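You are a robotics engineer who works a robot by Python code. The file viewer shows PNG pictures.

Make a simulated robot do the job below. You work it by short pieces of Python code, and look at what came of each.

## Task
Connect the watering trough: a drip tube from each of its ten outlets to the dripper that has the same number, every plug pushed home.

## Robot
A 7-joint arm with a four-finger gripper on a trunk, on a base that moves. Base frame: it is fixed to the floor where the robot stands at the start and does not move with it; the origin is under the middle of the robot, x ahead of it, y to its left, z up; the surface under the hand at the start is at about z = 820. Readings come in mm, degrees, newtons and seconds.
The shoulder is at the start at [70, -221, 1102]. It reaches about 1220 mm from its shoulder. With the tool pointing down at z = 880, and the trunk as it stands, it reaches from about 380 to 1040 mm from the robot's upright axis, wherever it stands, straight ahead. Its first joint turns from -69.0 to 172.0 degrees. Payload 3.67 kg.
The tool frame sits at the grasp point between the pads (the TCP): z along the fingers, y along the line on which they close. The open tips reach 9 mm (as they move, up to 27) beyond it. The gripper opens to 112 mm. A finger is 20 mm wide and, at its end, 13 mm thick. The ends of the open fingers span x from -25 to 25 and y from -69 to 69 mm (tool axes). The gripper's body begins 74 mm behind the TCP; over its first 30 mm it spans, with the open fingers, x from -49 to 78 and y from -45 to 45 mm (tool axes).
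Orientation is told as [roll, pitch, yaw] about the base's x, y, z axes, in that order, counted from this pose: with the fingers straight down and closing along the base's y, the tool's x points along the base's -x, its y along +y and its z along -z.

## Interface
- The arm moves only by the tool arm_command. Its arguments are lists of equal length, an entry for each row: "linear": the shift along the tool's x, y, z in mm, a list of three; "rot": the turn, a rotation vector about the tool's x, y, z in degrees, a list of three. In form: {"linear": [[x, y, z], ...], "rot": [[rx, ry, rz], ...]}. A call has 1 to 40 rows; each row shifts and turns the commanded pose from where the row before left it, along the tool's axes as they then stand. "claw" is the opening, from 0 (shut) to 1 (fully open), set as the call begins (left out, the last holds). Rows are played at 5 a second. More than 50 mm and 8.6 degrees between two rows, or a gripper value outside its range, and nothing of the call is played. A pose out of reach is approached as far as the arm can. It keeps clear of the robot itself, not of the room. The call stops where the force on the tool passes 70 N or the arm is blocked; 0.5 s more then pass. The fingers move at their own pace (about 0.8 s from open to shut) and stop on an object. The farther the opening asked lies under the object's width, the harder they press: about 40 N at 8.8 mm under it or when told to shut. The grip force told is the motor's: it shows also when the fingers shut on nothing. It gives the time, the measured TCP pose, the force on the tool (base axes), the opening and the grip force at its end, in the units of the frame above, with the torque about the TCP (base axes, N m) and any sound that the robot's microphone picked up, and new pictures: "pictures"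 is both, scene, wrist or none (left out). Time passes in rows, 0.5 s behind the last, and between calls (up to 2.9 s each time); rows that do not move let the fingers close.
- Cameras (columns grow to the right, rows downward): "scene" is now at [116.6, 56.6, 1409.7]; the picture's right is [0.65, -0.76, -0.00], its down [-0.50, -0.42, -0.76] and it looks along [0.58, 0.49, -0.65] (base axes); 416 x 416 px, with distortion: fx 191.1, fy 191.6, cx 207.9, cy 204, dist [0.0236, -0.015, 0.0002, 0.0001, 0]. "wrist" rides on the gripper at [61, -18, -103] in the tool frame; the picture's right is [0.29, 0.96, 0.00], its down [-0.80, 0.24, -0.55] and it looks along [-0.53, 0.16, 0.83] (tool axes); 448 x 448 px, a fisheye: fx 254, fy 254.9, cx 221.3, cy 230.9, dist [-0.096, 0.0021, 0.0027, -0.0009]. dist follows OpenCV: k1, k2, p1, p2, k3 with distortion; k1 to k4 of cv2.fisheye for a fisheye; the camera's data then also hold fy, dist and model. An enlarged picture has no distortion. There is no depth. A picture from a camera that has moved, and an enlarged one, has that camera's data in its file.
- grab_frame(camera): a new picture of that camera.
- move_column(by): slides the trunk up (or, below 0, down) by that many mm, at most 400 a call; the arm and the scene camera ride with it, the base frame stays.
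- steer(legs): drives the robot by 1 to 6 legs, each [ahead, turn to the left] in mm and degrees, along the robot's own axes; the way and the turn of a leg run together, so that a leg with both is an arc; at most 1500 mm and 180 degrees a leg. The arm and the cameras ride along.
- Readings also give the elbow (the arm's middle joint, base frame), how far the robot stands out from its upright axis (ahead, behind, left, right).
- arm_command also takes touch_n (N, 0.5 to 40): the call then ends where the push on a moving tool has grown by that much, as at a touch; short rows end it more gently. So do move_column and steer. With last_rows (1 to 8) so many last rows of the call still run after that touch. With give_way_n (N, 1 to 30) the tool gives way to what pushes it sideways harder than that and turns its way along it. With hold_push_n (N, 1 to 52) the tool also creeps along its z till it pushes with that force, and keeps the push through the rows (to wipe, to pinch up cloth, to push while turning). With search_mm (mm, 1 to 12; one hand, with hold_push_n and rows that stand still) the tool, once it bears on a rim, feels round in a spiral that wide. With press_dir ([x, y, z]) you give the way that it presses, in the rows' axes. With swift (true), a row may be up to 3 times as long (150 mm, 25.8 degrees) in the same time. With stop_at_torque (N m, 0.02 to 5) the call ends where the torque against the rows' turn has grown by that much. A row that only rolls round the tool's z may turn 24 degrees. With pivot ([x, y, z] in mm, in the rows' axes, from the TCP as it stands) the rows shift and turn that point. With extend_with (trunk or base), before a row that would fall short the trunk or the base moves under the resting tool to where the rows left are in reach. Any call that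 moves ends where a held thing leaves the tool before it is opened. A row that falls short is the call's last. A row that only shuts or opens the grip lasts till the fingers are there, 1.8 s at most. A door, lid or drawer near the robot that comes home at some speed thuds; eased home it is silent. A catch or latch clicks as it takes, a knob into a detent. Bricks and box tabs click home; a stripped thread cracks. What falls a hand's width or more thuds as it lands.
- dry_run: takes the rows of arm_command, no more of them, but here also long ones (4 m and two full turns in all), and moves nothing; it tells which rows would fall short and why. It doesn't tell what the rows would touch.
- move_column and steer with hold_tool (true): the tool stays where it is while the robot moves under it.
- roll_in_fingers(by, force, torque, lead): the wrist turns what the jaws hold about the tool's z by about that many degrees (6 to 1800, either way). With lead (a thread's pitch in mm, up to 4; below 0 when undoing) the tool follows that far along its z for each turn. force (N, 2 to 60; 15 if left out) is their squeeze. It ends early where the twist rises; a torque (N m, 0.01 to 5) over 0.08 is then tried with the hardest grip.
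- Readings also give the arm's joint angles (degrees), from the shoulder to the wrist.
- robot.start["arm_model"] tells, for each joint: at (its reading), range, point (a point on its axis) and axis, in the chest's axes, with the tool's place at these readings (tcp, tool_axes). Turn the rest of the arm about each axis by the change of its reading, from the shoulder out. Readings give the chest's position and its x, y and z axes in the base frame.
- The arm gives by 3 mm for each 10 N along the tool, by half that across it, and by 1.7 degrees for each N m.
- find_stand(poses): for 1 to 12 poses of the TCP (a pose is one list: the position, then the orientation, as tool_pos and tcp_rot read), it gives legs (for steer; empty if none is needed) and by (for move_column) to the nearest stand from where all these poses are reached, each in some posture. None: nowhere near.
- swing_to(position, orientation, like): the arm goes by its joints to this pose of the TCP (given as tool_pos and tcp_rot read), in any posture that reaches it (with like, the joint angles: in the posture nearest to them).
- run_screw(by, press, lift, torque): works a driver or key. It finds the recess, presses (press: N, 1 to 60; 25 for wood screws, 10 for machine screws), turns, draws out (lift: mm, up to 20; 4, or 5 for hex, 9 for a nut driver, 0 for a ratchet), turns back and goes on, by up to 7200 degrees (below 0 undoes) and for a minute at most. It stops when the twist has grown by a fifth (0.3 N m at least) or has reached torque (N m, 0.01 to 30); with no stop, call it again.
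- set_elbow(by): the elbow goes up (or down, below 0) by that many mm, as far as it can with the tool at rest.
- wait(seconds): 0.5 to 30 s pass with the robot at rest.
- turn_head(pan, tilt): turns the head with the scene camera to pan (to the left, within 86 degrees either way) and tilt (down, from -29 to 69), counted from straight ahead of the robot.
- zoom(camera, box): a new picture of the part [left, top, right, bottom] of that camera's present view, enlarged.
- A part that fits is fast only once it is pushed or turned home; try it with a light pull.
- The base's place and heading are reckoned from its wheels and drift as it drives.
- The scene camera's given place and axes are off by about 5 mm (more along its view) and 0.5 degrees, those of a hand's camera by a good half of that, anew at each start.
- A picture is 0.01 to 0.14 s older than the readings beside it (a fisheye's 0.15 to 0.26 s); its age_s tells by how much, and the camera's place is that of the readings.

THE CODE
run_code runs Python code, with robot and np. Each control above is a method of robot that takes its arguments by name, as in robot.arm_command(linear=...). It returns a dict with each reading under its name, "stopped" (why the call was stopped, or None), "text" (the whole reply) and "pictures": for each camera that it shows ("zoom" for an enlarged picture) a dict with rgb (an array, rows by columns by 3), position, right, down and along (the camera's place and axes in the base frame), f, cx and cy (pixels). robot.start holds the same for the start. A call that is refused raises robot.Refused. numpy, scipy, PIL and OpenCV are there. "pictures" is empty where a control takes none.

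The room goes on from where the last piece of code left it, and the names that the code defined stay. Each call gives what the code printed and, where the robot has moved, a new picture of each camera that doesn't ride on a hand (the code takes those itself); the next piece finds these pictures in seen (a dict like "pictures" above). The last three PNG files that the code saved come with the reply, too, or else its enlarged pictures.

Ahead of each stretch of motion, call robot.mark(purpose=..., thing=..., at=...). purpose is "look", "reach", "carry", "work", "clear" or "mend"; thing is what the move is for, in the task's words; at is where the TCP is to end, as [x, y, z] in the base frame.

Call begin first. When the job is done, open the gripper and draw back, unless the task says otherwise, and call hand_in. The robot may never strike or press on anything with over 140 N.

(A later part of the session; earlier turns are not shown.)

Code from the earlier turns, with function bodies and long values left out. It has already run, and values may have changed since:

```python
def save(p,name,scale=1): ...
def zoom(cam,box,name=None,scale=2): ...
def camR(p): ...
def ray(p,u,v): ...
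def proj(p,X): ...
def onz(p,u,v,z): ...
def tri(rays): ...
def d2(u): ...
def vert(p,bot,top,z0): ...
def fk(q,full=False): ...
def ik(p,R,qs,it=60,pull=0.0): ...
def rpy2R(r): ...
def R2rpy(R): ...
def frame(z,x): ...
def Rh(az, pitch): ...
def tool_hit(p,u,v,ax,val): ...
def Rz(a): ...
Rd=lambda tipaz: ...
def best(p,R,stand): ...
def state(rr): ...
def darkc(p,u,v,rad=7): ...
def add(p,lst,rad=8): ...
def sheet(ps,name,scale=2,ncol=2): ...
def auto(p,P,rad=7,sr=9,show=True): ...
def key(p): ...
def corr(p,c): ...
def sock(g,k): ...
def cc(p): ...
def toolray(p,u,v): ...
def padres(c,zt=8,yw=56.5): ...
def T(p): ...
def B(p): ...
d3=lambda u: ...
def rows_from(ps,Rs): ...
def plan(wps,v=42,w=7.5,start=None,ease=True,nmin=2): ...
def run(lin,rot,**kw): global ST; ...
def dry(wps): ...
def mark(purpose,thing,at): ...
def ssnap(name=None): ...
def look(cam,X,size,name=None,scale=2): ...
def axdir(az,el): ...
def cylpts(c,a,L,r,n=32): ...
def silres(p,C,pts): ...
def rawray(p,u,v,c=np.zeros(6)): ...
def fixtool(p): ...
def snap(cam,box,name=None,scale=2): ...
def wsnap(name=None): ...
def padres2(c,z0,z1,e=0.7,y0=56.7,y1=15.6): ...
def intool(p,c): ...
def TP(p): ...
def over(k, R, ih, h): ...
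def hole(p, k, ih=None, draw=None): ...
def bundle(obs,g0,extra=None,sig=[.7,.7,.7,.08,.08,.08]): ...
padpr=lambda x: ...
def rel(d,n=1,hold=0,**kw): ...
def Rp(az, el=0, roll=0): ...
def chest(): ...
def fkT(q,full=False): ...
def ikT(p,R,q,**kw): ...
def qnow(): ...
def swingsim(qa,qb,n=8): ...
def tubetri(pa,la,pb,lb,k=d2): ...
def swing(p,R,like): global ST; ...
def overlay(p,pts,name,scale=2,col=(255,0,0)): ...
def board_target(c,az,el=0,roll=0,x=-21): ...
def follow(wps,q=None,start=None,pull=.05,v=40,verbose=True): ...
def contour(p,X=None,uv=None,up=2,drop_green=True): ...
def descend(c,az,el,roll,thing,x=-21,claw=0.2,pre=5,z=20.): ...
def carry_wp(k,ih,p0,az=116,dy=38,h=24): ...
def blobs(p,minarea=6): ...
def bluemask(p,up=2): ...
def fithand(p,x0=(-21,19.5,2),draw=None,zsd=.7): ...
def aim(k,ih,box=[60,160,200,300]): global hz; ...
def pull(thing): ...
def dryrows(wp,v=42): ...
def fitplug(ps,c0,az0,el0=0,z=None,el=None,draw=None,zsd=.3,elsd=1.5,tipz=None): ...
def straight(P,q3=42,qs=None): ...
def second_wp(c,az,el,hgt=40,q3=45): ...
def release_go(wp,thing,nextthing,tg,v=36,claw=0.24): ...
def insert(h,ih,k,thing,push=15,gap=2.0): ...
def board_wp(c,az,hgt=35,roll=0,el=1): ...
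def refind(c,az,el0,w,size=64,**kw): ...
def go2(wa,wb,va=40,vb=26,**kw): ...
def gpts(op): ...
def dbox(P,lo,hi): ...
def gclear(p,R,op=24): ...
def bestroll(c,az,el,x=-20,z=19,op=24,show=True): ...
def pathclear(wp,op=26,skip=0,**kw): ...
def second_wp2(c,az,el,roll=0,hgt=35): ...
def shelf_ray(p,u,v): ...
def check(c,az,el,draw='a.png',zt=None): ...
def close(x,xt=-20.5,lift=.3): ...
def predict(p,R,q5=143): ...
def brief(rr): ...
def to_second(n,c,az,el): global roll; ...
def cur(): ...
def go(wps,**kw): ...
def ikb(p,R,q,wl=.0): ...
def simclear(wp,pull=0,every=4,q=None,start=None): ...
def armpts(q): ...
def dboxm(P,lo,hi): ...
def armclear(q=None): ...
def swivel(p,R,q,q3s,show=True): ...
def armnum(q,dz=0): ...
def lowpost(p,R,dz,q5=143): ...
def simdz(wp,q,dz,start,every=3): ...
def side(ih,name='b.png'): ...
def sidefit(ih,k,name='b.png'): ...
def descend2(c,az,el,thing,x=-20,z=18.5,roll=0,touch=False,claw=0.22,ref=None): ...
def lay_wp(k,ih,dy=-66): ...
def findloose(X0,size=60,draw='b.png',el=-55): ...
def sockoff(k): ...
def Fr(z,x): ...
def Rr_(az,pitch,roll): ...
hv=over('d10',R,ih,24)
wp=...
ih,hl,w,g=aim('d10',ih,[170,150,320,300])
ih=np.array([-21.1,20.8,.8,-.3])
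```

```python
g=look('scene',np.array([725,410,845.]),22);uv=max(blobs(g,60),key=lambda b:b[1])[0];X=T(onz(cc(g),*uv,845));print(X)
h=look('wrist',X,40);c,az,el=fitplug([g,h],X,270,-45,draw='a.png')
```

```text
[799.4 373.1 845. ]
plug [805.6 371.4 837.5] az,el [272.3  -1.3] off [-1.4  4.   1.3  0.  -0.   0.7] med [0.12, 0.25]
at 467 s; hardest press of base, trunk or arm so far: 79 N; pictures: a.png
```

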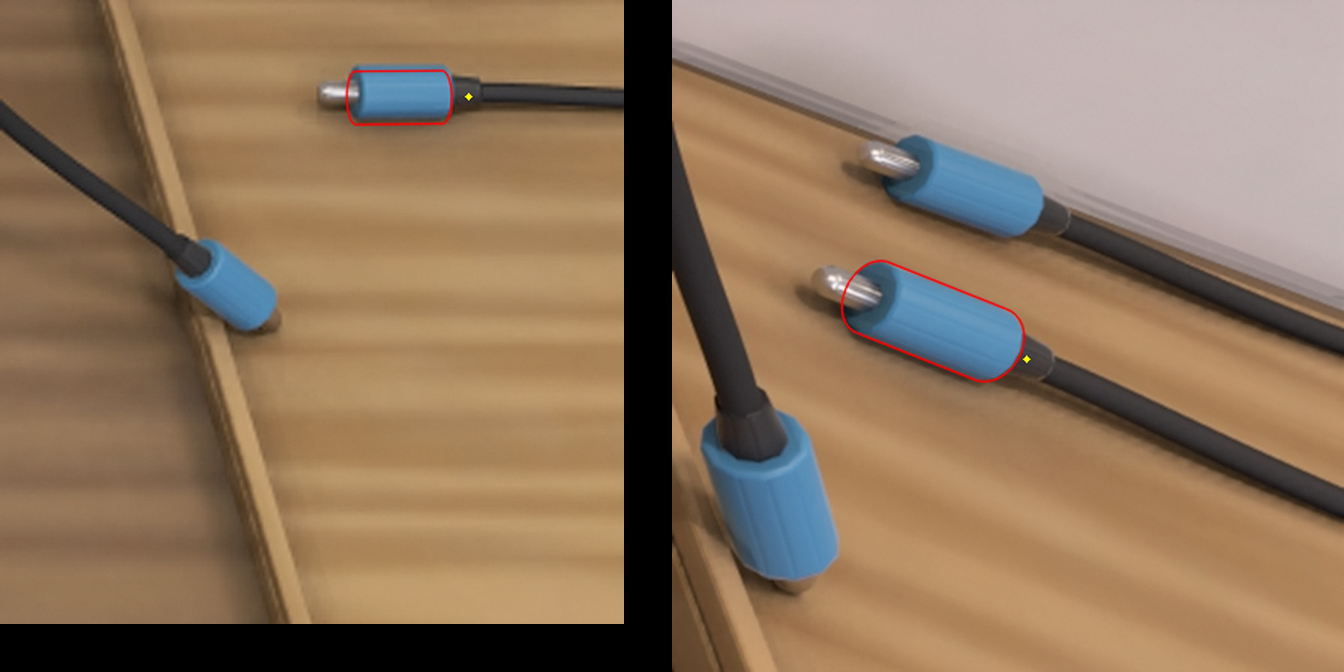

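```python
uv=min(blobs(g,60),key=lambda b:np.linalg.norm(b[0]-[152,190]))[0];X=T(onz(cc(g),*uv,842));print(X)
h=look('wrist',X,40);c,az,el=fitplug([g,h],X,265,-40,draw='a.png')
print([T(onz(cc(g),u/1.5,v/1.5,z_)) for u,v,z_ in ((215,330,835),(292,620,835),(120,0,835))])
p0,Rr=cur();R=Rp(az,el,0);tg=c-R@np.array([-20.5,0,19.]);hv=tg-R[:,2]*38
wp=[(p0-Rr[:,2]*30+[0,0,3],Rr),((560,560,975),Rh(25,18)),((650,420,950),Rh(62,42)),(hv,R)]
dryrows(wp);pathclear(wp,skip=3);q=simclear(wp,every=3);print(hv)
```

```text
[735.7 425.9 842. ]
plug [731.6 428.6 845.9] az,el [276.6 -44.6] off [-0.3  3.1  1.2  0.  -0.   0.2] med [0.14, 0.22]
[array([729.1, 429.5, 835. ]), array([642.2, 429.2, 835. ]), array([843.9, 431.8, 835. ])]
16 every row is in reach
path clearance bench,trough,drippers [45.4 47.7  5.5] [35  0  0] 36
[90, 50, 48, 136, -29, 91, 118] 0 elbow [ 442.  170. 1212.] wrist [355. 578. 971.] axis to manifold,drippers,bench,shelf [323. 239. 141. 332.]
[97, 58, 44, 140, -26, 78, 115] 0 elbow [ 393.  109. 1244.] wrist [ 348.  527. 1009.] axis to manifold,drippers,bench,shelf [346. 269. 179. 334.]
[108, 70, 39, 141, -18, 54, 108] 0 elbow [ 307.   37. 1269.] wrist [ 375.  459. 1047.] axis to manifold,drippers,bench,shelf [354. 292. 217. 378.]
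[121, 79, 31, 136, -6, 30, 91] 0 elbow [ 230.   -7. 1267.] wrist [ 418.  389. 1067.] axis to manifold,drippers,bench,shelf [362. 319. 237. 437.]
[145, 75, 7, 128, 8, 10, 77] 0 elbow [ 223.   -2. 1326.] wrist [ 476.  327. 1082.] axis to manifold,drippers,bench,shelf [374. 350. 252. 394.]
[146, 65, 2, 118, 9, -7, 78] 0 elbow [ 262.   39. 1400.] wrist [ 541.  284. 1094.] axis to manifold,drippers,bench,shelf [383. 378. 264. 324.]
[140, 59, 4, 109, 7, -22, 76] 0 elbow [ 304.   74. 1419.] wrist [ 603.  264. 1094.] axis to manifold,drippers,bench,shelf [384. 394. 264. 277.]
[132, 56, 10, 99, 4, -35, 72] 0 elbow [ 342.  100. 1406.] wrist [ 665.  250. 1082.] axis to manifold,drippers,bench,shelf [385. 404. 252. 249.]
[123, 52, 15, 89, 2, -47, 66] 0 elbow [ 386.  134. 1385.] wrist [ 728.  247. 1066.] axis to manifold,drippers,bench,shelf [382. 414. 236. 226.]
[120, 50, 17, 84, 2, -52, 63] 0 elbow [ 403.  149. 1375.] wrist [ 752.  249. 1059.] axis to manifold,drippers,bench,shelf [379. 417. 229. 219.]
[734.5 403.3 900.9]
at 467 s; hardest press of base, trunk or arm so far: 79 N; pictures: scene, a.png
```

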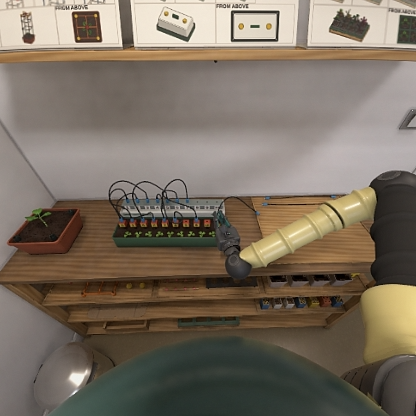

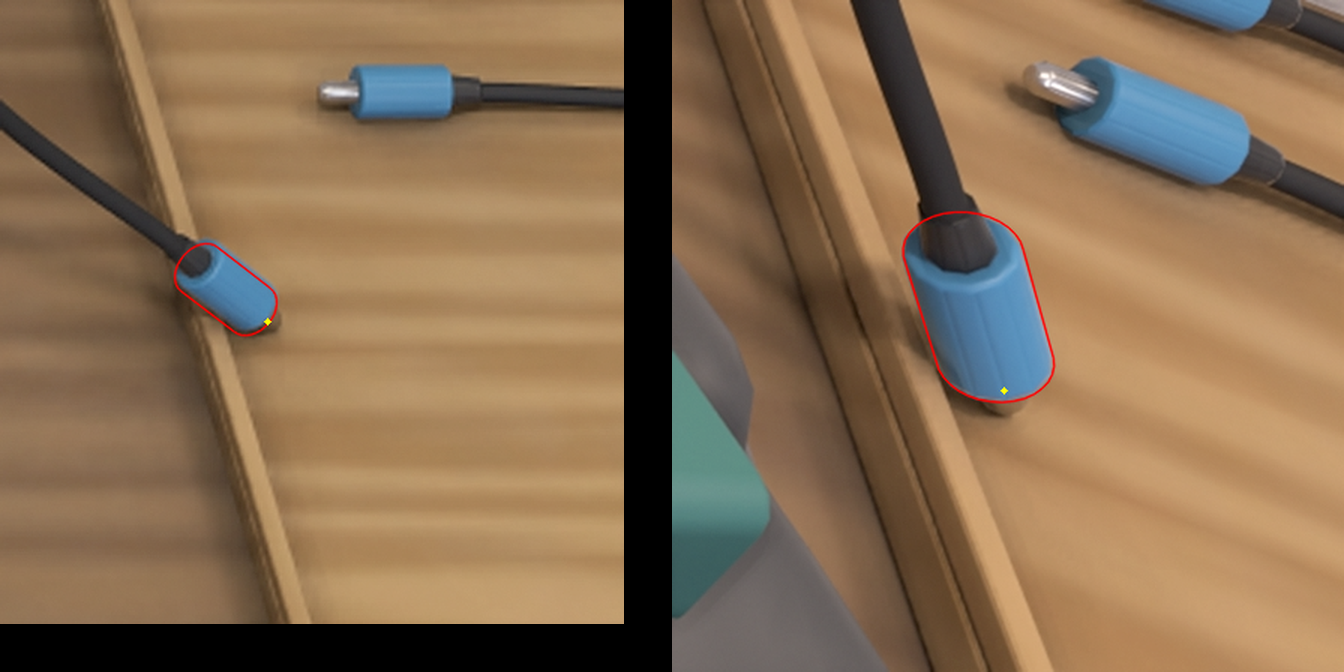

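```python
release_go(wp,'drip tube 8 plug in dripper 8','drip tube 8, outlet plug',tg,v=38);armclear()
```

```text
t=467.9 pos=[581.9 634.1 959.2] F=[ 0.3 -0.5  0.9] w=26.6 q=[90, 49, 49, 134, -28, 90, 118] stop=
    ['mean force: [-0.19, -0.97, 0.47]', 'stops so far: 2']
t=472.0 pos=[735.2 403.6 898.5] F=[ 0.5 -0.2  0.6] w=26.6 q=[121, 46, 11, 84, 10, -53, 57] stop=
    ['stops so far: 2']
elbow [ 417.  176. 1393.] wrist [ 753.  249. 1057.] axis to manifold,drippers,bench,shelf [379. 417. 227. 199.]
at 472 s; hardest press of base, trunk or arm so far: 79 N; pictures: scene
```

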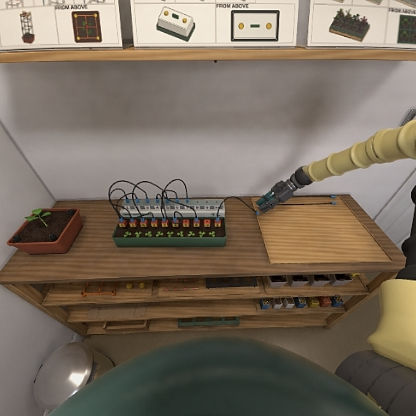

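```python
w=wsnap('b.png');c,az,el=refind(c,az,el,w)
```

```text
plug [735.  426.3 847.1] az,el [276.5 -49.3] off [-0.  0.  0.] med [0.26]
in tool [-21.1   2.4  52.2] tcp [735.4 404.5 899. ]
at 472 s; hardest press of base, trunk or arm so far: 79 N; pictures: b.png, a.png
```

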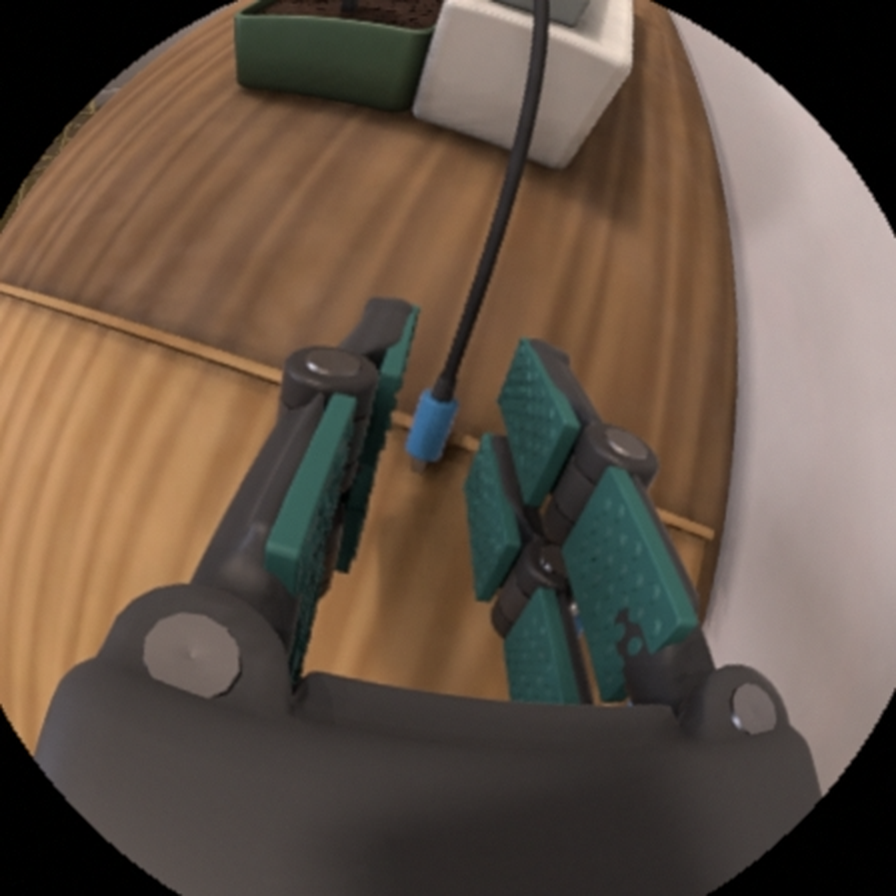

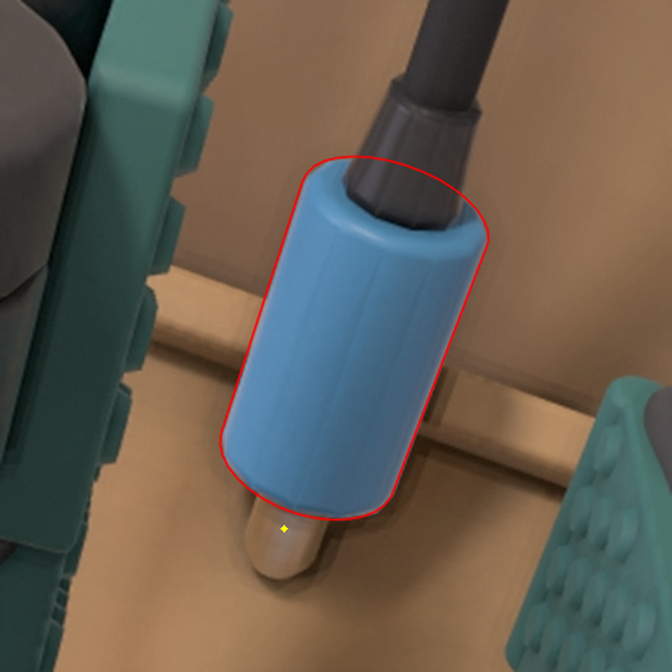

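```python
el=-44.5;descend2(c+[0,0,-1],az,el,'drip tube 8, outlet plug',roll=0,ref=TP(w),x=-21,z=20)
```

```text
t=473.2 pos=[736.2 426.4 875. ] F=[-0.8  0.3  0.7] w=24.0 q=[118, 44, 12, 85, 12, -50, 56] stop=
    ['stops so far: 2']
at 473 s; hardest press of base, trunk or arm so far: 79 N; pictures: scene
```

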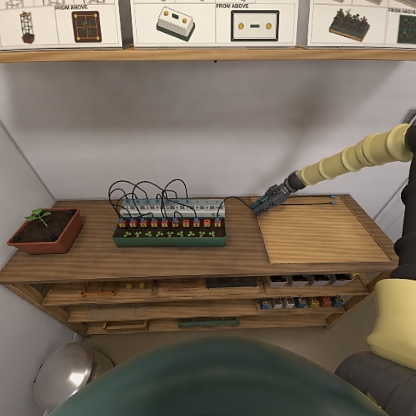

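```python
x=check(c,az,el)
```

```text
plug [733.1 426.6 844.7] az,el [275.5 -45.8] off [ 0.   0.  -0.1] med [0.49]
in tool [-20.4  -2.4  21.3] pitch 1.4 yaw -0.7 tcp [735.4 426.5 874.2]
at 473 s; hardest press of base, trunk or arm so far: 79 N; pictures: a.png
```

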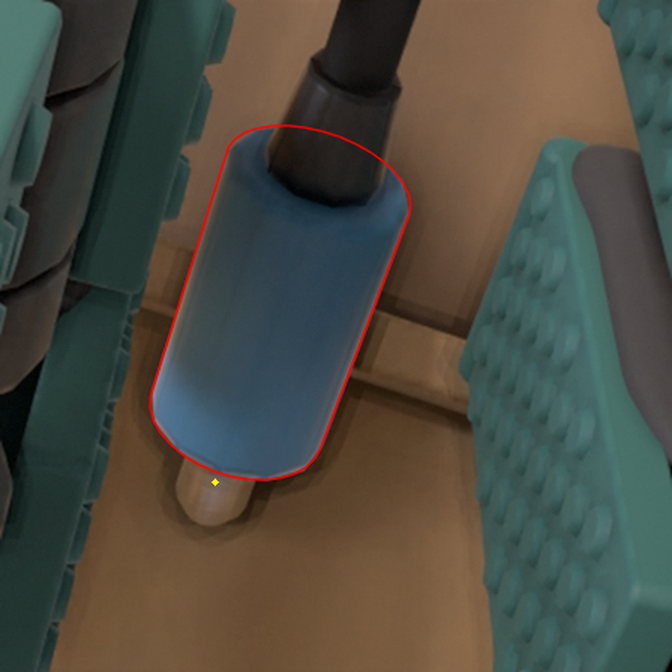

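```python
close(x,xt=-21,lift=-1.2)
ih=np.array([-21,20.3,0.]);p0,Rr=cur();Ro=Rh(116,ih[2]);hvo=over('o8',Ro,ih,24)-Ro[:,1]*1.5
wp=[(p0+[0,0,40],None),((728,530,1050),Rh(105,24)),((712,655,1140),Rh(113,8)),((706,712,1100),Rh(116,2)),(hvo+[0,0,25],Ro),(hvo,Ro)]
dryrows(wp);cl=pathclear(wp,op=13,skip=3);q=simclear(wp,every=3)
```

```text
t=473.6 pos=[733.1 426.9 874.1] F=[0.1 0.5 0.1] w=24.0 q=[118, 45, 12, 85, 12, -49, 56] stop=
    ['stops so far: 2']
t=474.4 pos=[733.1 426.9 873.9] F=[0.7 1.9 0.2] w=12.5 q=[118, 45, 12, 85, 12, -49, 56] stop=
    ['mean force: [-0.38, 0.09, 0.37]', 'stops so far: 2']
16 every row is in reach
path clearance bench,trough,drippers [48.3 90.  71.7] [ 0 44 44] 45
[119, 45, 12, 85, 11, -50, 57] 0 elbow [ 426.  186. 1389.] wrist [ 750.  272. 1044.] axis to manifold,drippers,bench,shelf [352. 391. 214. 197.]
[124, 46, 13, 86, 12, -57, 58] 0 elbow [ 408.  174. 1412.] wrist [ 759.  271. 1097.] axis to manifold,drippers,bench,shelf [372. 414. 267. 187.]
[124, 46, 17, 86, 16, -63, 59] 0 elbow [ 408.  175. 1414.] wrist [ 771.  301. 1124.] axis to manifold,drippers,bench,shelf [359. 406. 294. 179.]
[123, 45, 23, 86, 20, -68, 59] 0 elbow [ 415.  185. 1412.] wrist [ 783.  343. 1145.] axis to manifold,drippers,bench,shelf [337. 390. 315. 170.]
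[122, 43, 28, 86, 24, -71, 60] 0 elbow [ 424.  200. 1417.] wrist [ 791.  391. 1170.] axis to manifold,drippers,bench,shelf [319. 378. 340. 157.]
[119, 41, 33, 85, 30, -74, 59] 0 elbow [ 444.  227. 1406.] wrist [ 798.  453. 1171.] axis to manifold,drippers,bench,shelf [282. 347. 341. 152.]
[111, 37, 38, 82, 33, -76, 55] 0 elbow [ 477.  266. 1364.] wrist [ 803.  513. 1109.] axis to manifold,drippers,bench,shelf [204. 283. 279. 168.]
[104, 35, 39, 78, 34, -78, 51] 0 elbow [ 495.  282. 1313.] wrist [ 808.  513. 1029.] axis to manifold,drippers,bench,shelf [150. 243. 199. 196.]
[101, 34, 39, 77, 34, -78, 50] 0 elbow [ 500.  288. 1295.] wrist [ 808.  513. 1001.] axis to manifold,drippers,bench,shelf [136. 231. 171. 208.]
at 474 s; hardest press of base, trunk or arm so far: 79 N; pictures: scene
```

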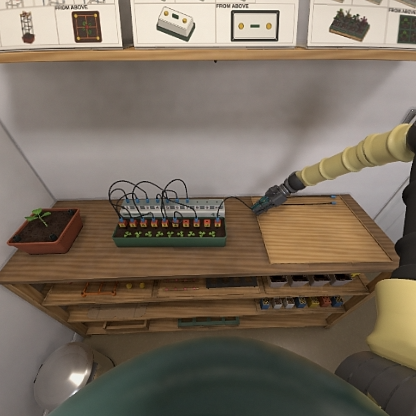

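```python
mark('carry','drip tube 8 to outlet 8',hvo);go(wp,v=32,w=6.5);armclear()
```

```text
t=478.7 pos=[ 710.3  712.8 1001.7] F=[-0.1 -0.9  0.2] w=12.5 q=[102, 34, 38, 77, 34, -78, 49] stop=
    ['stops so far: 2']
elbow [ 500.  289. 1297.] wrist [ 808.  513. 1003.] axis to manifold,drippers,bench,shelf [137. 232. 173. 206.]
at 479 s; hardest press of base, trunk or arm so far: 79 N; pictures: scene
```

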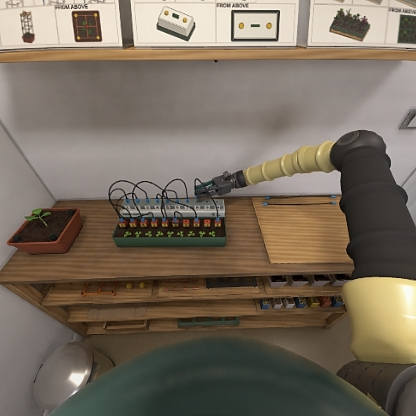

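```python
ih,hl,w,g=aim('o8',ih,[120,140,260,280]);ih=sidefit(ih,'o8')
```

```text
in hand x,z,pitch,y [-21.7  20.3   0.1  -0.4] med 0.68 70
hole o8 off [0.62, -2.03] r 3.59 n 35 score 1412 in tool [-56.3  -0.9  20.6]
off [-1.5 -0.1] [[19.0, -31.342728990062938, 1.3250158874134488], [21.0, -16.718298608115674, 1.0004654602863217], [23.0, -3.1490133894536143, 0.9602295539669347], [25.0, 10.451902338226603, 0.6380630337755854]] z 23.5
in hand x,z,pitch,y [-24.4  23.5   0.2   0.2] med 0.74 74
at 482 s; hardest press of base, trunk or arm so far: 79 N; pictures: a.png, c.png, b.png
```

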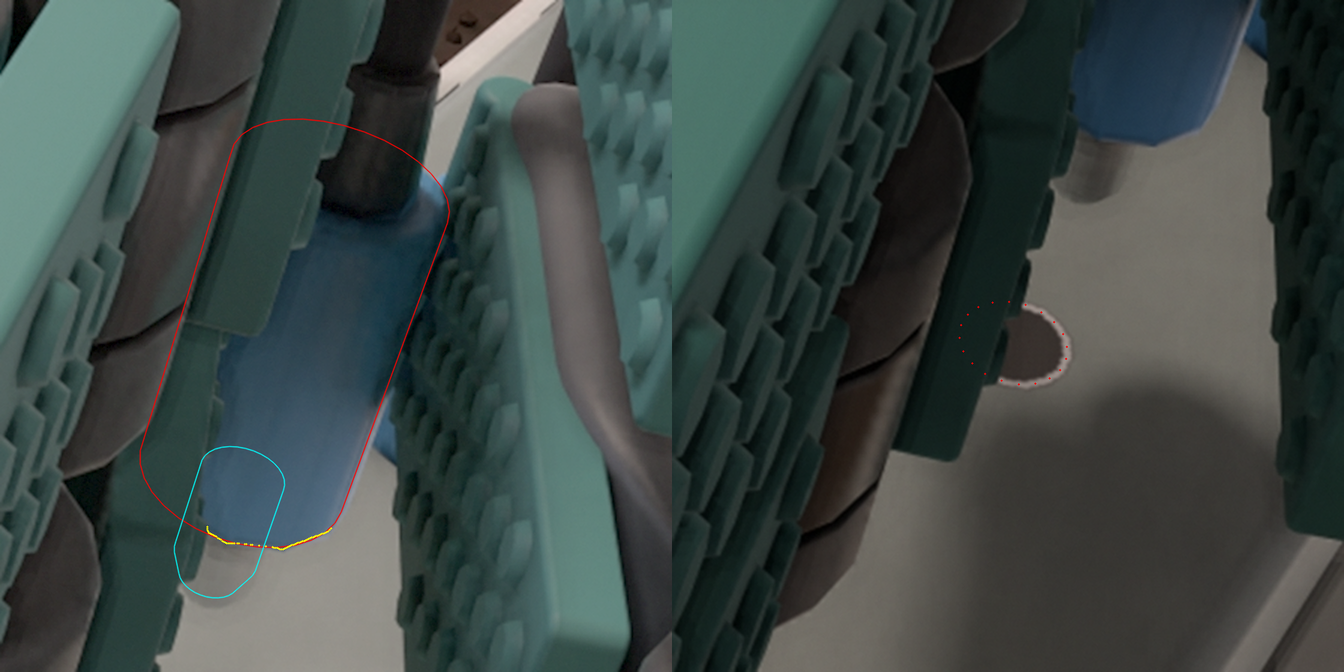

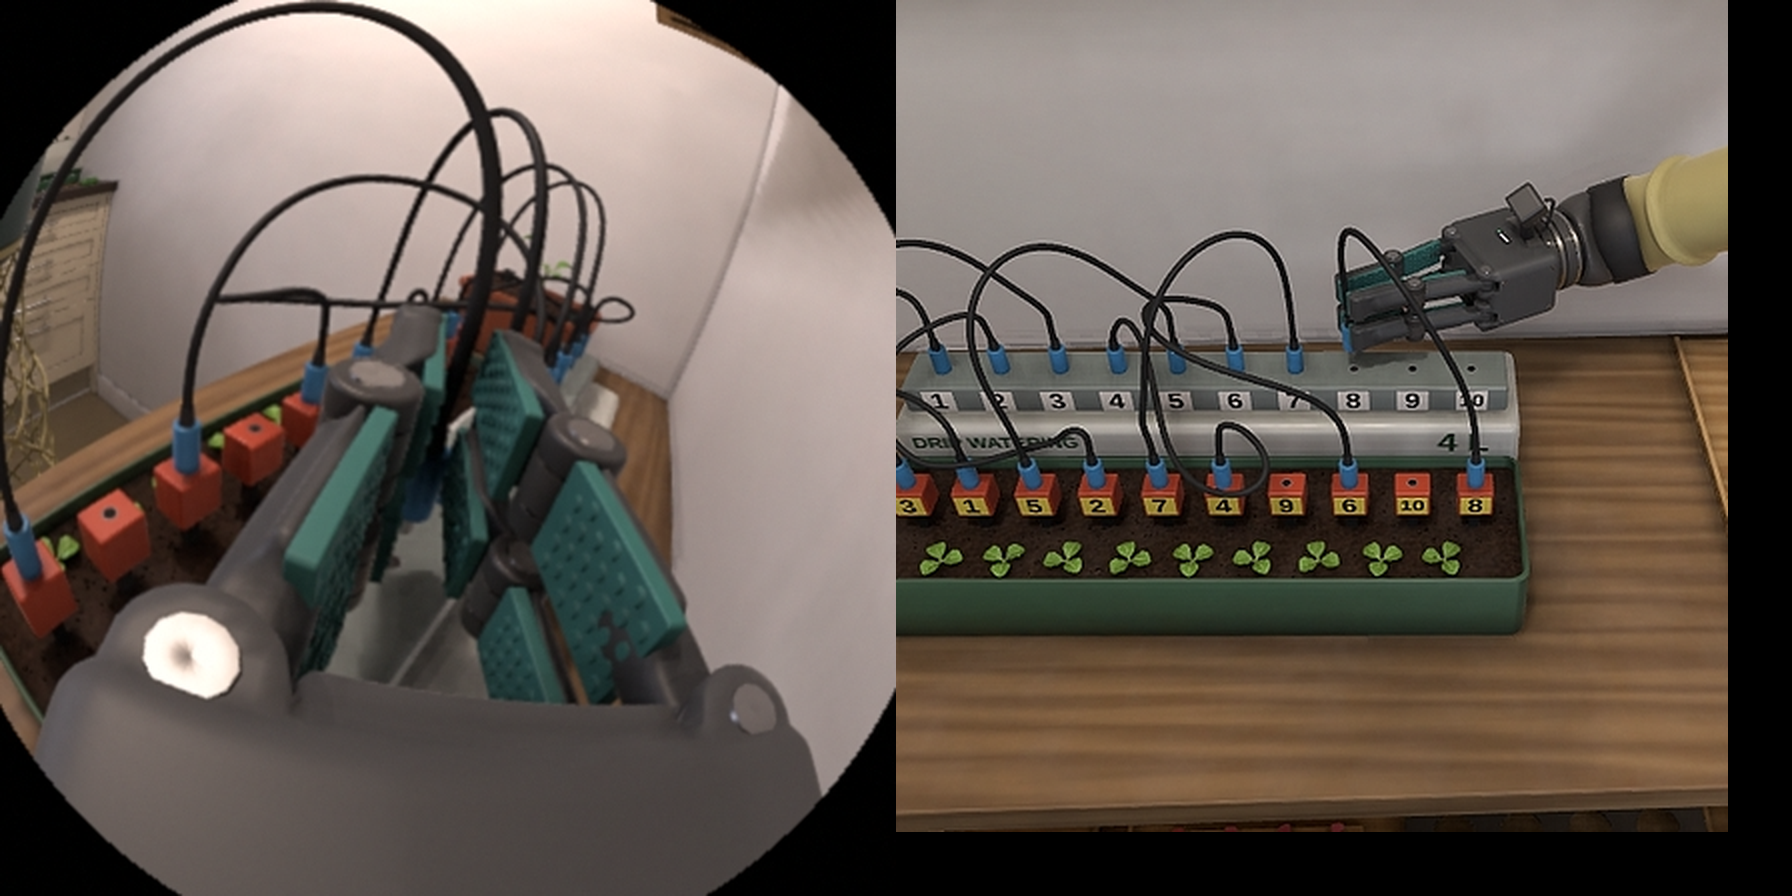

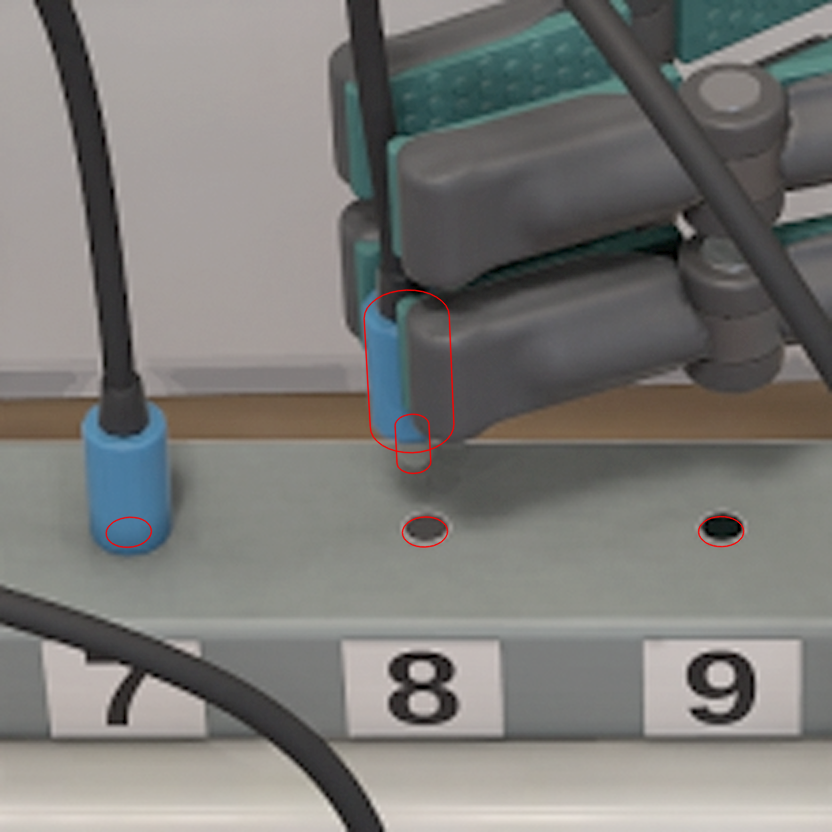

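```python
ih=np.array([-23.8,22.8,.2,0]);print(insert(hl,ih,'o8','drip tube 8 plug into outlet 8'));armclear()
```

```text
move [-11.   -0.9  -2.3]
t=486.0 pos=[712.8 711.  978.6] F=[-1.1 -2.1  0.8] w=12.5 q=[100, 34, 39, 75, 34, -79, 48] stop=stopped in row 18: the force on the tool changed by as much as
    ['heard: snap', 'stops so far: 2']
shoulder over socket [-0.7  0.7 -1.4]
t=487.2 pos=[712.7 711.2 978.8] F=[-0.8  0.7 -3.2] w=12.5 q=[100, 34, 38, 76, 34, -79, 48] stop=stopped in row 3: the force on the tool changed by as much as 
    ['stops so far: 2']
True
elbow [ 503.  293. 1282.] wrist [808. 510. 980.] axis to manifold,drippers,bench,shelf [131. 224. 150. 217.]
at 487 s; hardest press of base, trunk or arm so far: 79 N; pictures: scene
```

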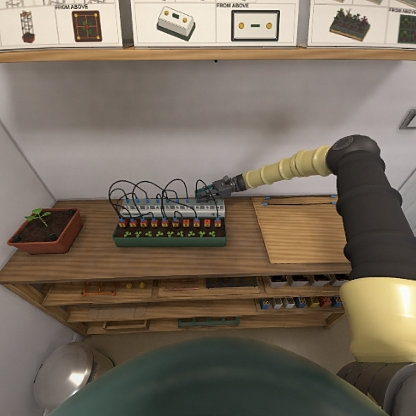

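```python
g=snap('scene',[250,185,310,225],'a.png')
for uv,ar in blobs(g,20): print(uv.round(),ar,T(onz(cc(g),*uv,835.5)))
c=np.array([810,368.8,835.5]);az=91
p0,Rr,R,tg,hv,xa,a0=board_wp(c,az,el=2)
for mid in ([((690,520,1010),Rh(70,42)),((720,430,985),Rh(5,72))],[((640,500,1000),Rh(62,42)),((700,430,980),Rh(0,70))]):
    wp=[(p0-Rr[:,2]*35+[0,0,3],Rr),(p0-Rr[:,2]*85+[-20,0,40],Rh(106,14))]+mid+[(hv+[-15,20,30],Rh(-70,86)),(hv,R)]
    dryrows(wp);pathclear(wp,skip=3);q=simclear(wp,every=4)
```

```text
[123. 159.] 441.0 [860.6 343.7 835.5]
[106. 201.] 463.0 [810.  368.8 835.5]
34 would fall short: row 27, 28, 29, 30, 31, 32, 33 (row 27: joint 2, 7 at its end (1 is at the shoulder); short by 6.0 mm and 4.0 degrees; another posture of the arm reaches the last pose; with extend_with the robot looks for a place from which the rows are in reach)
path clearance bench,trough,drippers [43.4 74.2 76.3] [78  0  0] 79
[100, 34, 38, 74, 34, -80, 49] 0 elbow [ 503.  291. 1281.] wrist [815. 501. 980.] axis to manifold,drippers,bench,shelf [142. 234. 150. 218.]
[110, 39, 32, 81, 31, -70, 52] 0 elbow [ 472.  242. 1344.] wrist [ 800.  440. 1052.] axis to manifold,drippers,bench,shelf [212. 287. 222. 189.]
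[120, 43, 25, 91, 29, -55, 56] 0 elbow [ 432.  201. 1399.] wrist [ 751.  399. 1097.] axis to manifold,drippers,bench,shelf [261. 311. 267. 181.]
[130, 46, 15, 102, 29, -39, 60] 0 elbow [ 388.  172. 1448.] wrist [ 689.  370. 1129.] axis to manifold,drippers,bench,shelf [301. 330. 299. 188.]
[139, 44, 7, 110, 31, -24, 64] 0 elbow [ 356.  172. 1495.] wrist [ 638.  364. 1155.] axis to manifold,drippers,bench,shelf [325. 344. 325. 194.]
[143, 40, 2, 113, 37, -15, 72] 0 elbow [ 348.  197. 1531.] wrist [ 618.  367. 1170.] axis to manifold,drippers,bench,shelf [335. 351. 340. 189.]
[144, 33, -2, 114, 44, -9, 82] 0 elbow [ 352.  247. 1565.] wrist [ 612.  379. 1181.] axis to manifold,drippers,bench,shelf [337. 351. 351. 177.]
[143, 22, -7, 113, 52, -8, 93] 0 elbow [ 366.  334. 1595.] wrist [ 619.  396. 1190.] axis to manifold,drippers,bench,shelf [331. 347. 360. 157.]
[139, 8, -15, 111, 58, -14, 109] 0 elbow [ 383.  464. 1601.] wrist [ 637.  414. 1195.] axis to manifold,drippers,bench,shelf [319. 339. 365. 138.]
[134, -4, -24, 108, 60, -22, 128] 0 elbow [ 399.  565. 1571.] wrist [ 661.  422. 1193.] axis to manifold,drippers,bench,shelf [311. 335. 363. 130.]
[129, -8, -30, 104, 60, -29, 147] 0 elbow [ 415.  610. 1533.] wrist [ 686.  418. 1185.] axis to manifold,drippers,bench,shelf [307. 336. 355. 126.]
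[123, -12, -36, 99, 60, -36, 165] 0 elbow [ 433.  640. 1489.] wrist [ 717.  412. 1175.] axis to manifold,drippers,bench,shelf [303. 340. 345. 127.]
[104, -23, -63, 94, 83, -61, 172] 13 elbow [ 449.  734. 1333.] wrist [ 741.  393. 1160.] axis to manifold,drippers,bench,shelf [289. 314. 330. 208.]
[104, -20, -60, 97, 90, -58, 172] 76 elbow [ 462.  710. 1337.] wrist [ 718.  356. 1135.] axis to manifold,drippers,bench,shelf [291. 313. 305. 202.]
[118, -4, -35, 100, 90, -33, 172] 121 elbow [ 474.  578. 1451.] wrist [ 686.  338. 1092.] axis to manifold,drippers,bench,shelf [308. 331. 262. 130.]
[125, 13, -17, 101, 90, -10, 172] 133 elbow [ 466.  434. 1491.] wrist [ 678.  350. 1068.] axis to manifold,drippers,bench,shelf [287. 312. 238. 124.]
34 every row is in reach
path clearance bench,trough,drippers [43.4 74.1 69.4] [78  0 15] 79
[100, 34, 38, 74, 34, -80, 49] 0 elbow [ 503.  291. 1281.] wrist [815. 501. 980.] axis to manifold,drippers,bench,shelf [142. 234. 150. 218.]
[110, 39, 32, 81, 31, -70, 52] 0 elbow [ 472.  242. 1343.] wrist [ 800.  440. 1051.] axis to manifold,drippers,bench,shelf [212. 286. 221. 189.]
[120, 44, 25, 92, 30, -55, 55] 0 elbow [ 430.  195. 1395.] wrist [ 746.  397. 1093.] axis to manifold,drippers,bench,shelf [259. 307. 263. 186.]
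[131, 49, 16, 105, 30, -37, 58] 0 elbow [ 374.  148. 1437.] wrist [ 663.  363. 1117.] axis to manifold,drippers,bench,shelf [301. 324. 287. 209.]
[142, 51, 6, 116, 32, -19, 61] 0 elbow [ 326.  122. 1471.] wrist [ 588.  350. 1138.] axis to manifold,drippers,bench,shelf [335. 343. 308. 238.]
[146, 49, 2, 121, 38, -6, 66] 0 elbow [ 310.  128. 1498.] wrist [ 555.  358. 1154.] axis to manifold,drippers,bench,shelf [349. 349. 324. 245.]
[147, 44, 1, 122, 46, 2, 73] 0 elbow [ 317.  160. 1528.] wrist [ 553.  372. 1166.] axis to manifold,drippers,bench,shelf [347. 347. 336. 231.]
[146, 35, -1, 120, 56, 6, 82] 0 elbow [ 337.  226. 1565.] wrist [ 568.  393. 1177.] axis to manifold,drippers,bench,shelf [336. 339. 347. 203.]
[143, 18, -8, 117, 69, -1, 92] 0 elbow [ 366.  368. 1606.] wrist [ 595.  415. 1185.] axis to manifold,drippers,bench,shelf [320. 331. 355. 166.]
[136, -3, -22, 112, 70, -17, 118] 0 elbow [ 389.  559. 1583.] wrist [ 630.  429. 1187.] axis to manifold,drippers,bench,shelf [305. 324. 357. 145.]
[130, -10, -29, 107, 67, -27, 141] 0 elbow [ 407.  622. 1538.] wrist [ 665.  425. 1182.] axis to manifold,drippers,bench,shelf [300. 326. 352. 137.]
[123, -13, -36, 101, 63, -35, 163] 0 elbow [ 428.  652. 1489.] wrist [ 704.  417. 1173.] axis to manifold,drippers,bench,shelf [298. 332. 343. 134.]
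[105, -23, -61, 95, 82, -58, 172] 14 elbow [ 446.  734. 1343.] wrist [ 735.  396. 1159.] axis to manifold,drippers,bench,shelf [289. 315. 329. 203.]
[104, -20, -60, 97, 90, -58, 172] 77 elbow [ 462.  710. 1340.] wrist [ 717.  356. 1135.] axis to manifold,drippers,bench,shelf [291. 314. 305. 200.]
[118, -4, -35, 100, 90, -33, 172] 122 elbow [ 474.  577. 1451.] wrist [ 686.  337. 1092.] axis to manifold,drippers,bench,shelf [308. 332. 262. 130.]
[125, 13, -17, 101, 90, -10, 172] 133 elbow [ 466.  434. 1491.] wrist [ 678.  350. 1068.] axis to manifold,drippers,bench,shelf [287. 311. 238. 124.]
at 487 s; hardest press of base, trunk or arm so far: 79 N; pictures: scene, a.png
```

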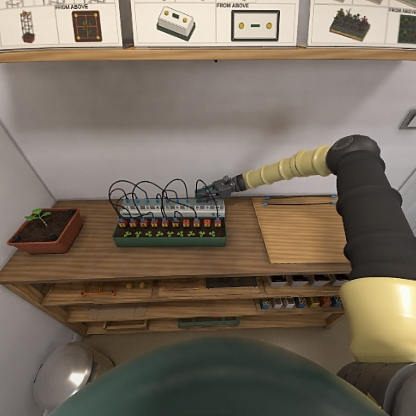

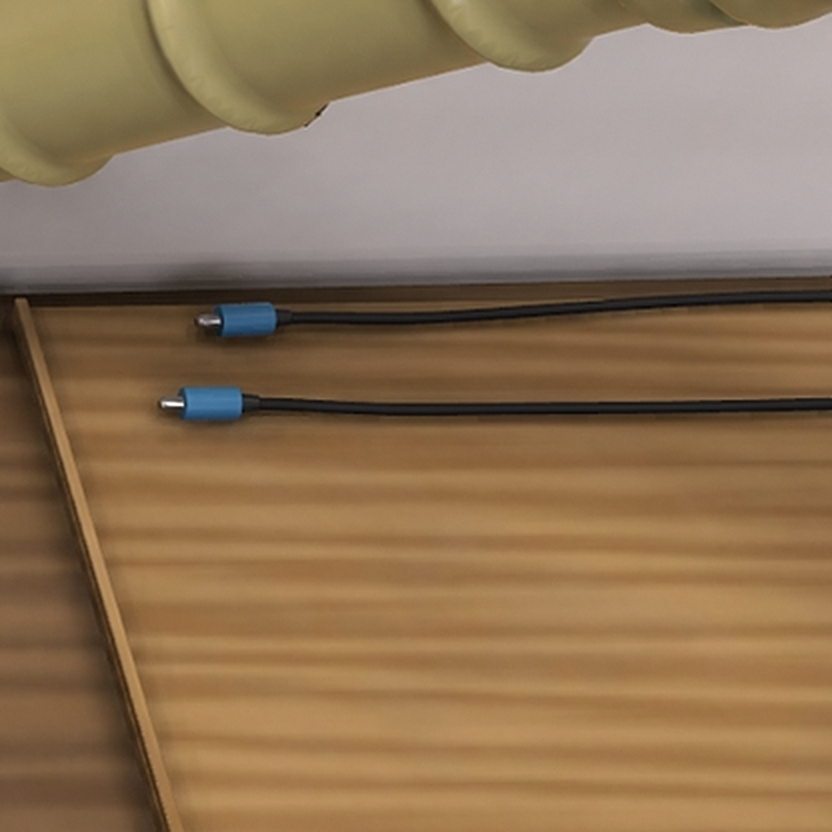

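```python
for mid in ([((640,520,1000),Rh(50,26)),((680,450,985),Rh(-5,50))],):
    wp=[(p0-Rr[:,2]*35+[0,0,3],Rr),(p0-Rr[:,2]*85+[-20,0,35],Rh(104,10))]+mid+[(hv+[-20,20,30],Rh(-70,82)),(hv,R)]
    dryrows(wp);pathclear(wp,skip=3);q=simclear(wp,every=4)
```

```text
33 every row is in reach
path clearance bench,trough,drippers [43.4 74.3 57.7] [76  0 17] 77
[100, 34, 38, 74, 34, -80, 49] 0 elbow [ 503.  291. 1281.] wrist [815. 501. 980.] axis to manifold,drippers,bench,shelf [142. 234. 150. 218.]
[109, 41, 33, 82, 33, -69, 51] 0 elbow [ 468.  231. 1336.] wrist [ 792.  432. 1042.] axis to manifold,drippers,bench,shelf [211. 282. 212. 198.]
[116, 48, 29, 94, 35, -52, 50] 0 elbow [ 421.  168. 1365.] wrist [ 725.  388. 1065.] axis to manifold,drippers,bench,shelf [251. 291. 235. 215.]
[124, 58, 26, 108, 40, -31, 47] 0 elbow [ 358.   98. 1368.] wrist [ 636.  364. 1078.] axis to manifold,drippers,bench,shelf [282. 298. 248. 266.]
[125, 70, 30, 120, 44, -7, 42] 0 elbow [ 287.   29. 1319.] wrist [ 552.  359. 1089.] axis to manifold,drippers,bench,shelf [315. 310. 259. 345.]
[109, 79, 52, 126, 33, 16, 54] 0 elbow [ 243.   -3. 1254.] wrist [ 505.  372. 1102.] axis to manifold,drippers,bench,shelf [333. 315. 272. 394.]
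[108, 78, 55, 129, 32, 32, 66] 0 elbow [ 249.    1. 1255.] wrist [ 493.  393. 1120.] axis to manifold,drippers,bench,shelf [334. 312. 290. 386.]
[109, 75, 56, 129, 35, 48, 76] 0 elbow [ 276.   16. 1267.] wrist [ 500.  421. 1136.] axis to manifold,drippers,bench,shelf [322. 302. 306. 366.]
[109, 70, 57, 127, 42, 61, 84] 0 elbow [ 311.   39. 1283.] wrist [ 523.  450. 1150.] axis to manifold,drippers,bench,shelf [302. 288. 320. 338.]
[109, 66, 58, 122, 51, 69, 91] 0 elbow [ 335.   59. 1292.] wrist [ 560.  463. 1159.] axis to manifold,drippers,bench,shelf [285. 282. 329. 312.]
[108, 64, 60, 115, 60, 71, 98] 0 elbow [ 352.   73. 1294.] wrist [ 611.  457. 1162.] axis to manifold,drippers,bench,shelf [273. 287. 332. 291.]
[106, 61, 61, 106, 70, 73, 104] 0 elbow [ 371.   90. 1292.] wrist [ 670.  443. 1159.] axis to manifold,drippers,bench,shelf [271. 298. 329. 275.]
[103, 59, 63, 96, 80, 75, 108] 0 elbow [ 390.  108. 1285.] wrist [ 730.  422. 1151.] axis to manifold,drippers,bench,shelf [279. 321. 321. 267.]
[100, 57, 64, 87, 89, 76, 113] 0 elbow [ 406.  123. 1273.] wrist [ 781.  393. 1138.] axis to manifold,drippers,bench,shelf [295. 352. 308. 268.]
[97, 57, 66, 81, 96, 73, 119] 0 elbow [ 405.  121. 1255.] wrist [ 805.  350. 1118.] axis to manifold,drippers,bench,shelf [321. 381. 288. 283.]
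[96, 57, 67, 80, 98, 72, 121] 0 elbow [ 404.  120. 1250.] wrist [ 810.  338. 1111.] axis to manifold,drippers,bench,shelf [328. 389. 281. 288.]
at 487 s; hardest press of base, trunk or arm so far: 79 N; pictures: scene
```

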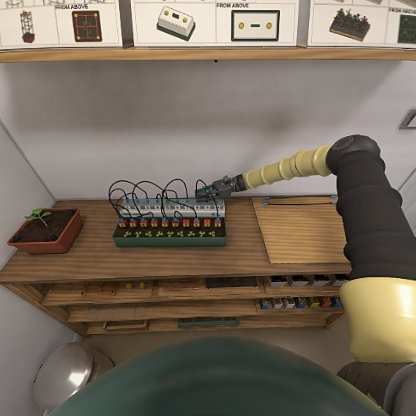

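```python
release_go(wp,'drip tube 8 plug in outlet 8','drip tube 9, dripper plug',tg,v=44);armclear()
```

```text
t=487.7 pos=[712.4 709.1 979. ] F=[-0.7  0.1  0.7] w=26.5 q=[100, 34, 38, 76, 34, -79, 48] stop=
    ['mean force: [-0.64, -0.03, -1.15]', 'stops so far: 2']
t=494.7 pos=[810.5 347.1 889.3] F=[0.4 0.3 0.3] w=26.5 q=[93, 57, 70, 79, 97, 73, 121] stop=
    ['stops so far: 2']
elbow [ 405.  120. 1243.] wrist [ 812.  340. 1111.] axis to manifold,drippers,bench,shelf [327. 389. 281. 293.]
at 495 s; hardest press of base, trunk or arm so far: 79 N; pictures: scene
```

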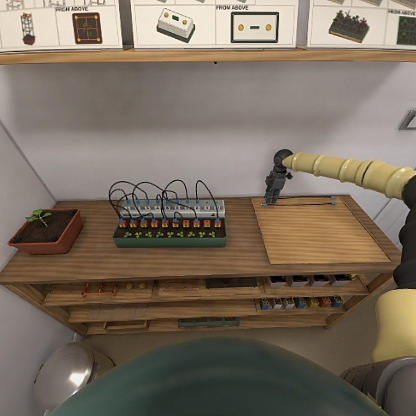

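```python
w=wsnap();g=snap('scene',[135,160,245,270]);sheet([w,g],'b.png');c,az,el=refind(c,az,0,w,z=835.5,zsd=1,el=-1,elsd=3)
```

```text
plug [810.7 367.7 834.5] az,el [90.4 -0.1] off [ 0.   0.  -0.3] med [0.2]
in tool [-17.7   0.7  55.6] tcp [812.  348.  889.4]
at 495 s; hardest press of base, trunk or arm so far: 79 N; pictures: b.png, a.png
```

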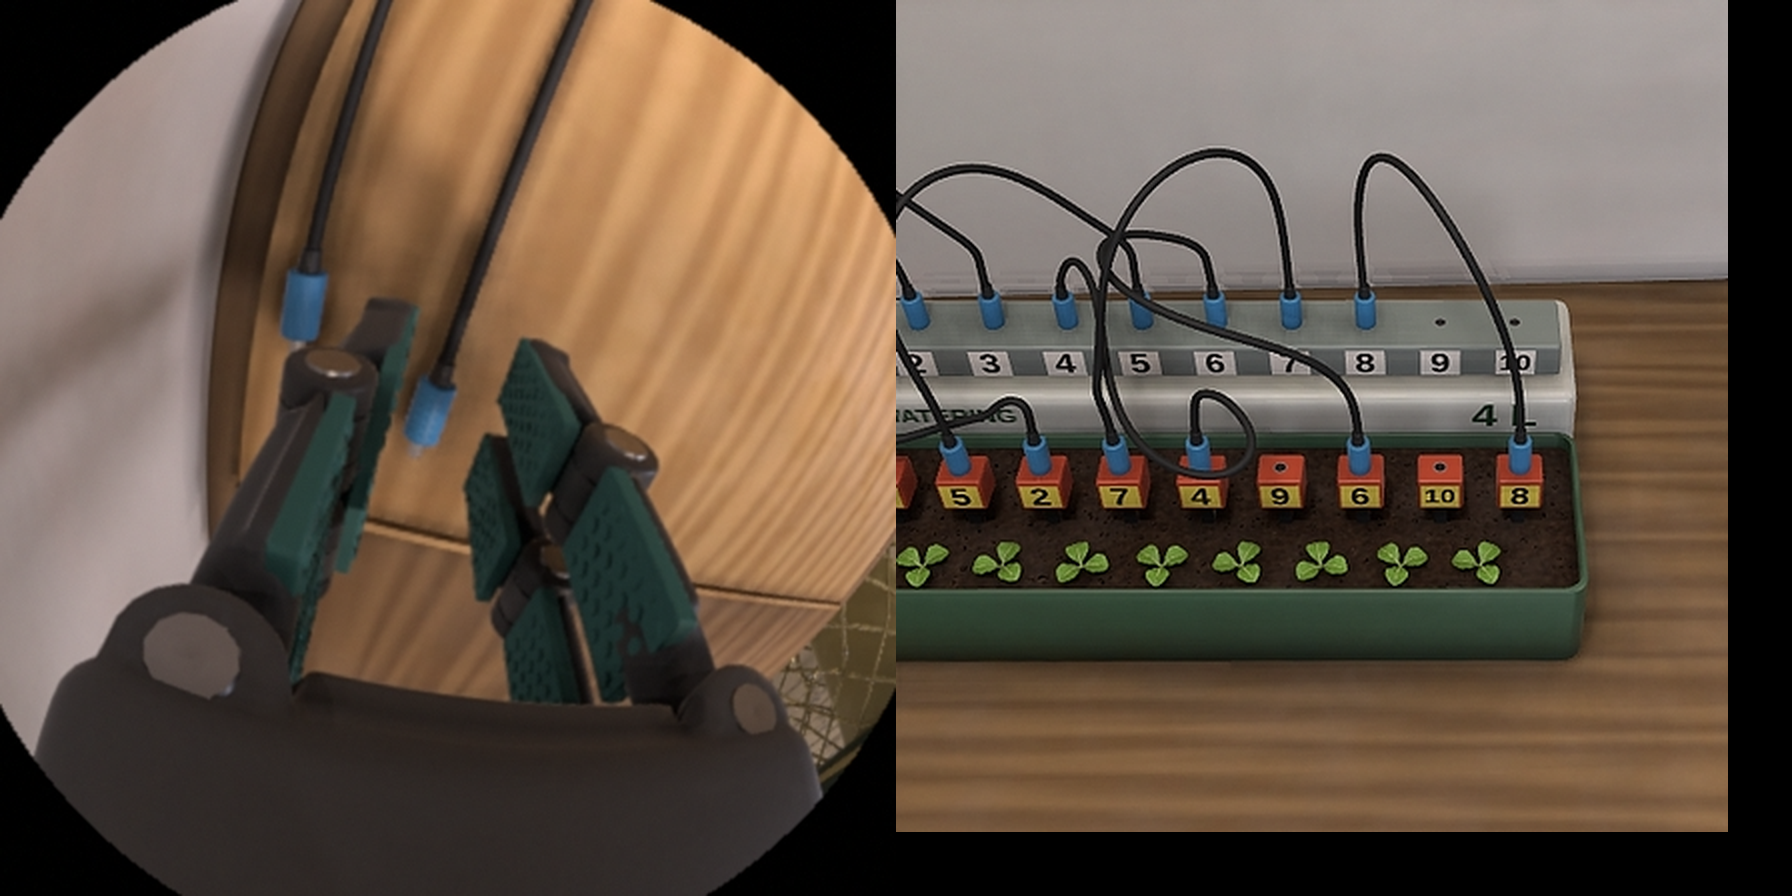

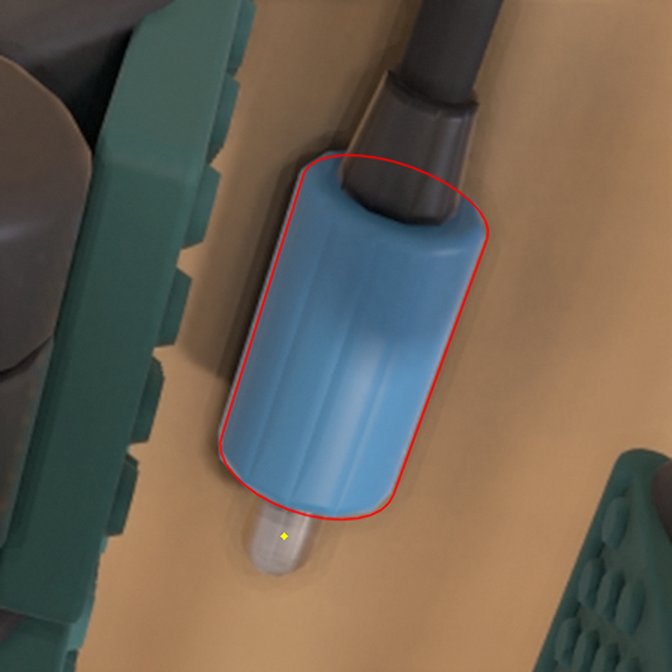

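```python
descend2(c+[0,-.5,.8],az,2,'drip tube 9, dripper plug',x=-20.5,z=20,touch=True,claw=.21,ref=TP(w))
```

```text
t=496.1 pos=[809.3 345.4 859.9] F=[-1.  -0.2 -0.2] w=23.5 q=[92, 57, 69, 79, 96, 70, 122] stop=
    ['stops so far: 2']
t=497.4 pos=[807.9 346.4 855.7] F=[0.2 0.4 0.1] w=23.5 q=[91, 57, 69, 79, 96, 70, 122] stop=stopped in row 4: the force on the tool changed by as much as 
    ['stops so far: 2']
at 497 s; hardest press of base, trunk or arm so far: 79 N; pictures: scene
```

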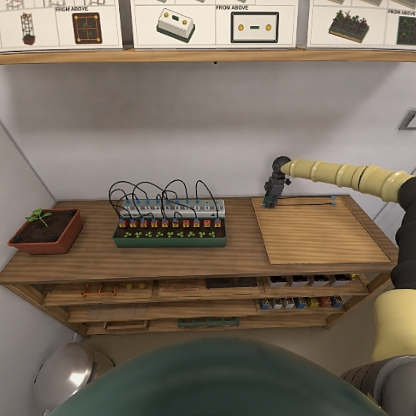

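```python
x=check(c,az,0);x=check(c,az,0,zt=20.8)
```

```text
plug [809.3 367.2 837.5] az,el [91.7 -2.1] off [-0.  0. -0.] med [0.28]
in tool [-20.   -0.1  19.7] pitch 4.2 yaw 1.2 tcp [809.3 346.6 856.4]
plug [809.1 368.1 836.4] az,el [91.3 -0.2] off [-0.  -0.   0.1] med [0.38]
in tool [-20.7   0.1  20.8] pitch 2.3 yaw 0.7 tcp [809.3 346.6 856.4]
at 497 s; hardest press of base, trunk or arm so far: 79 N; pictures: a.png
```

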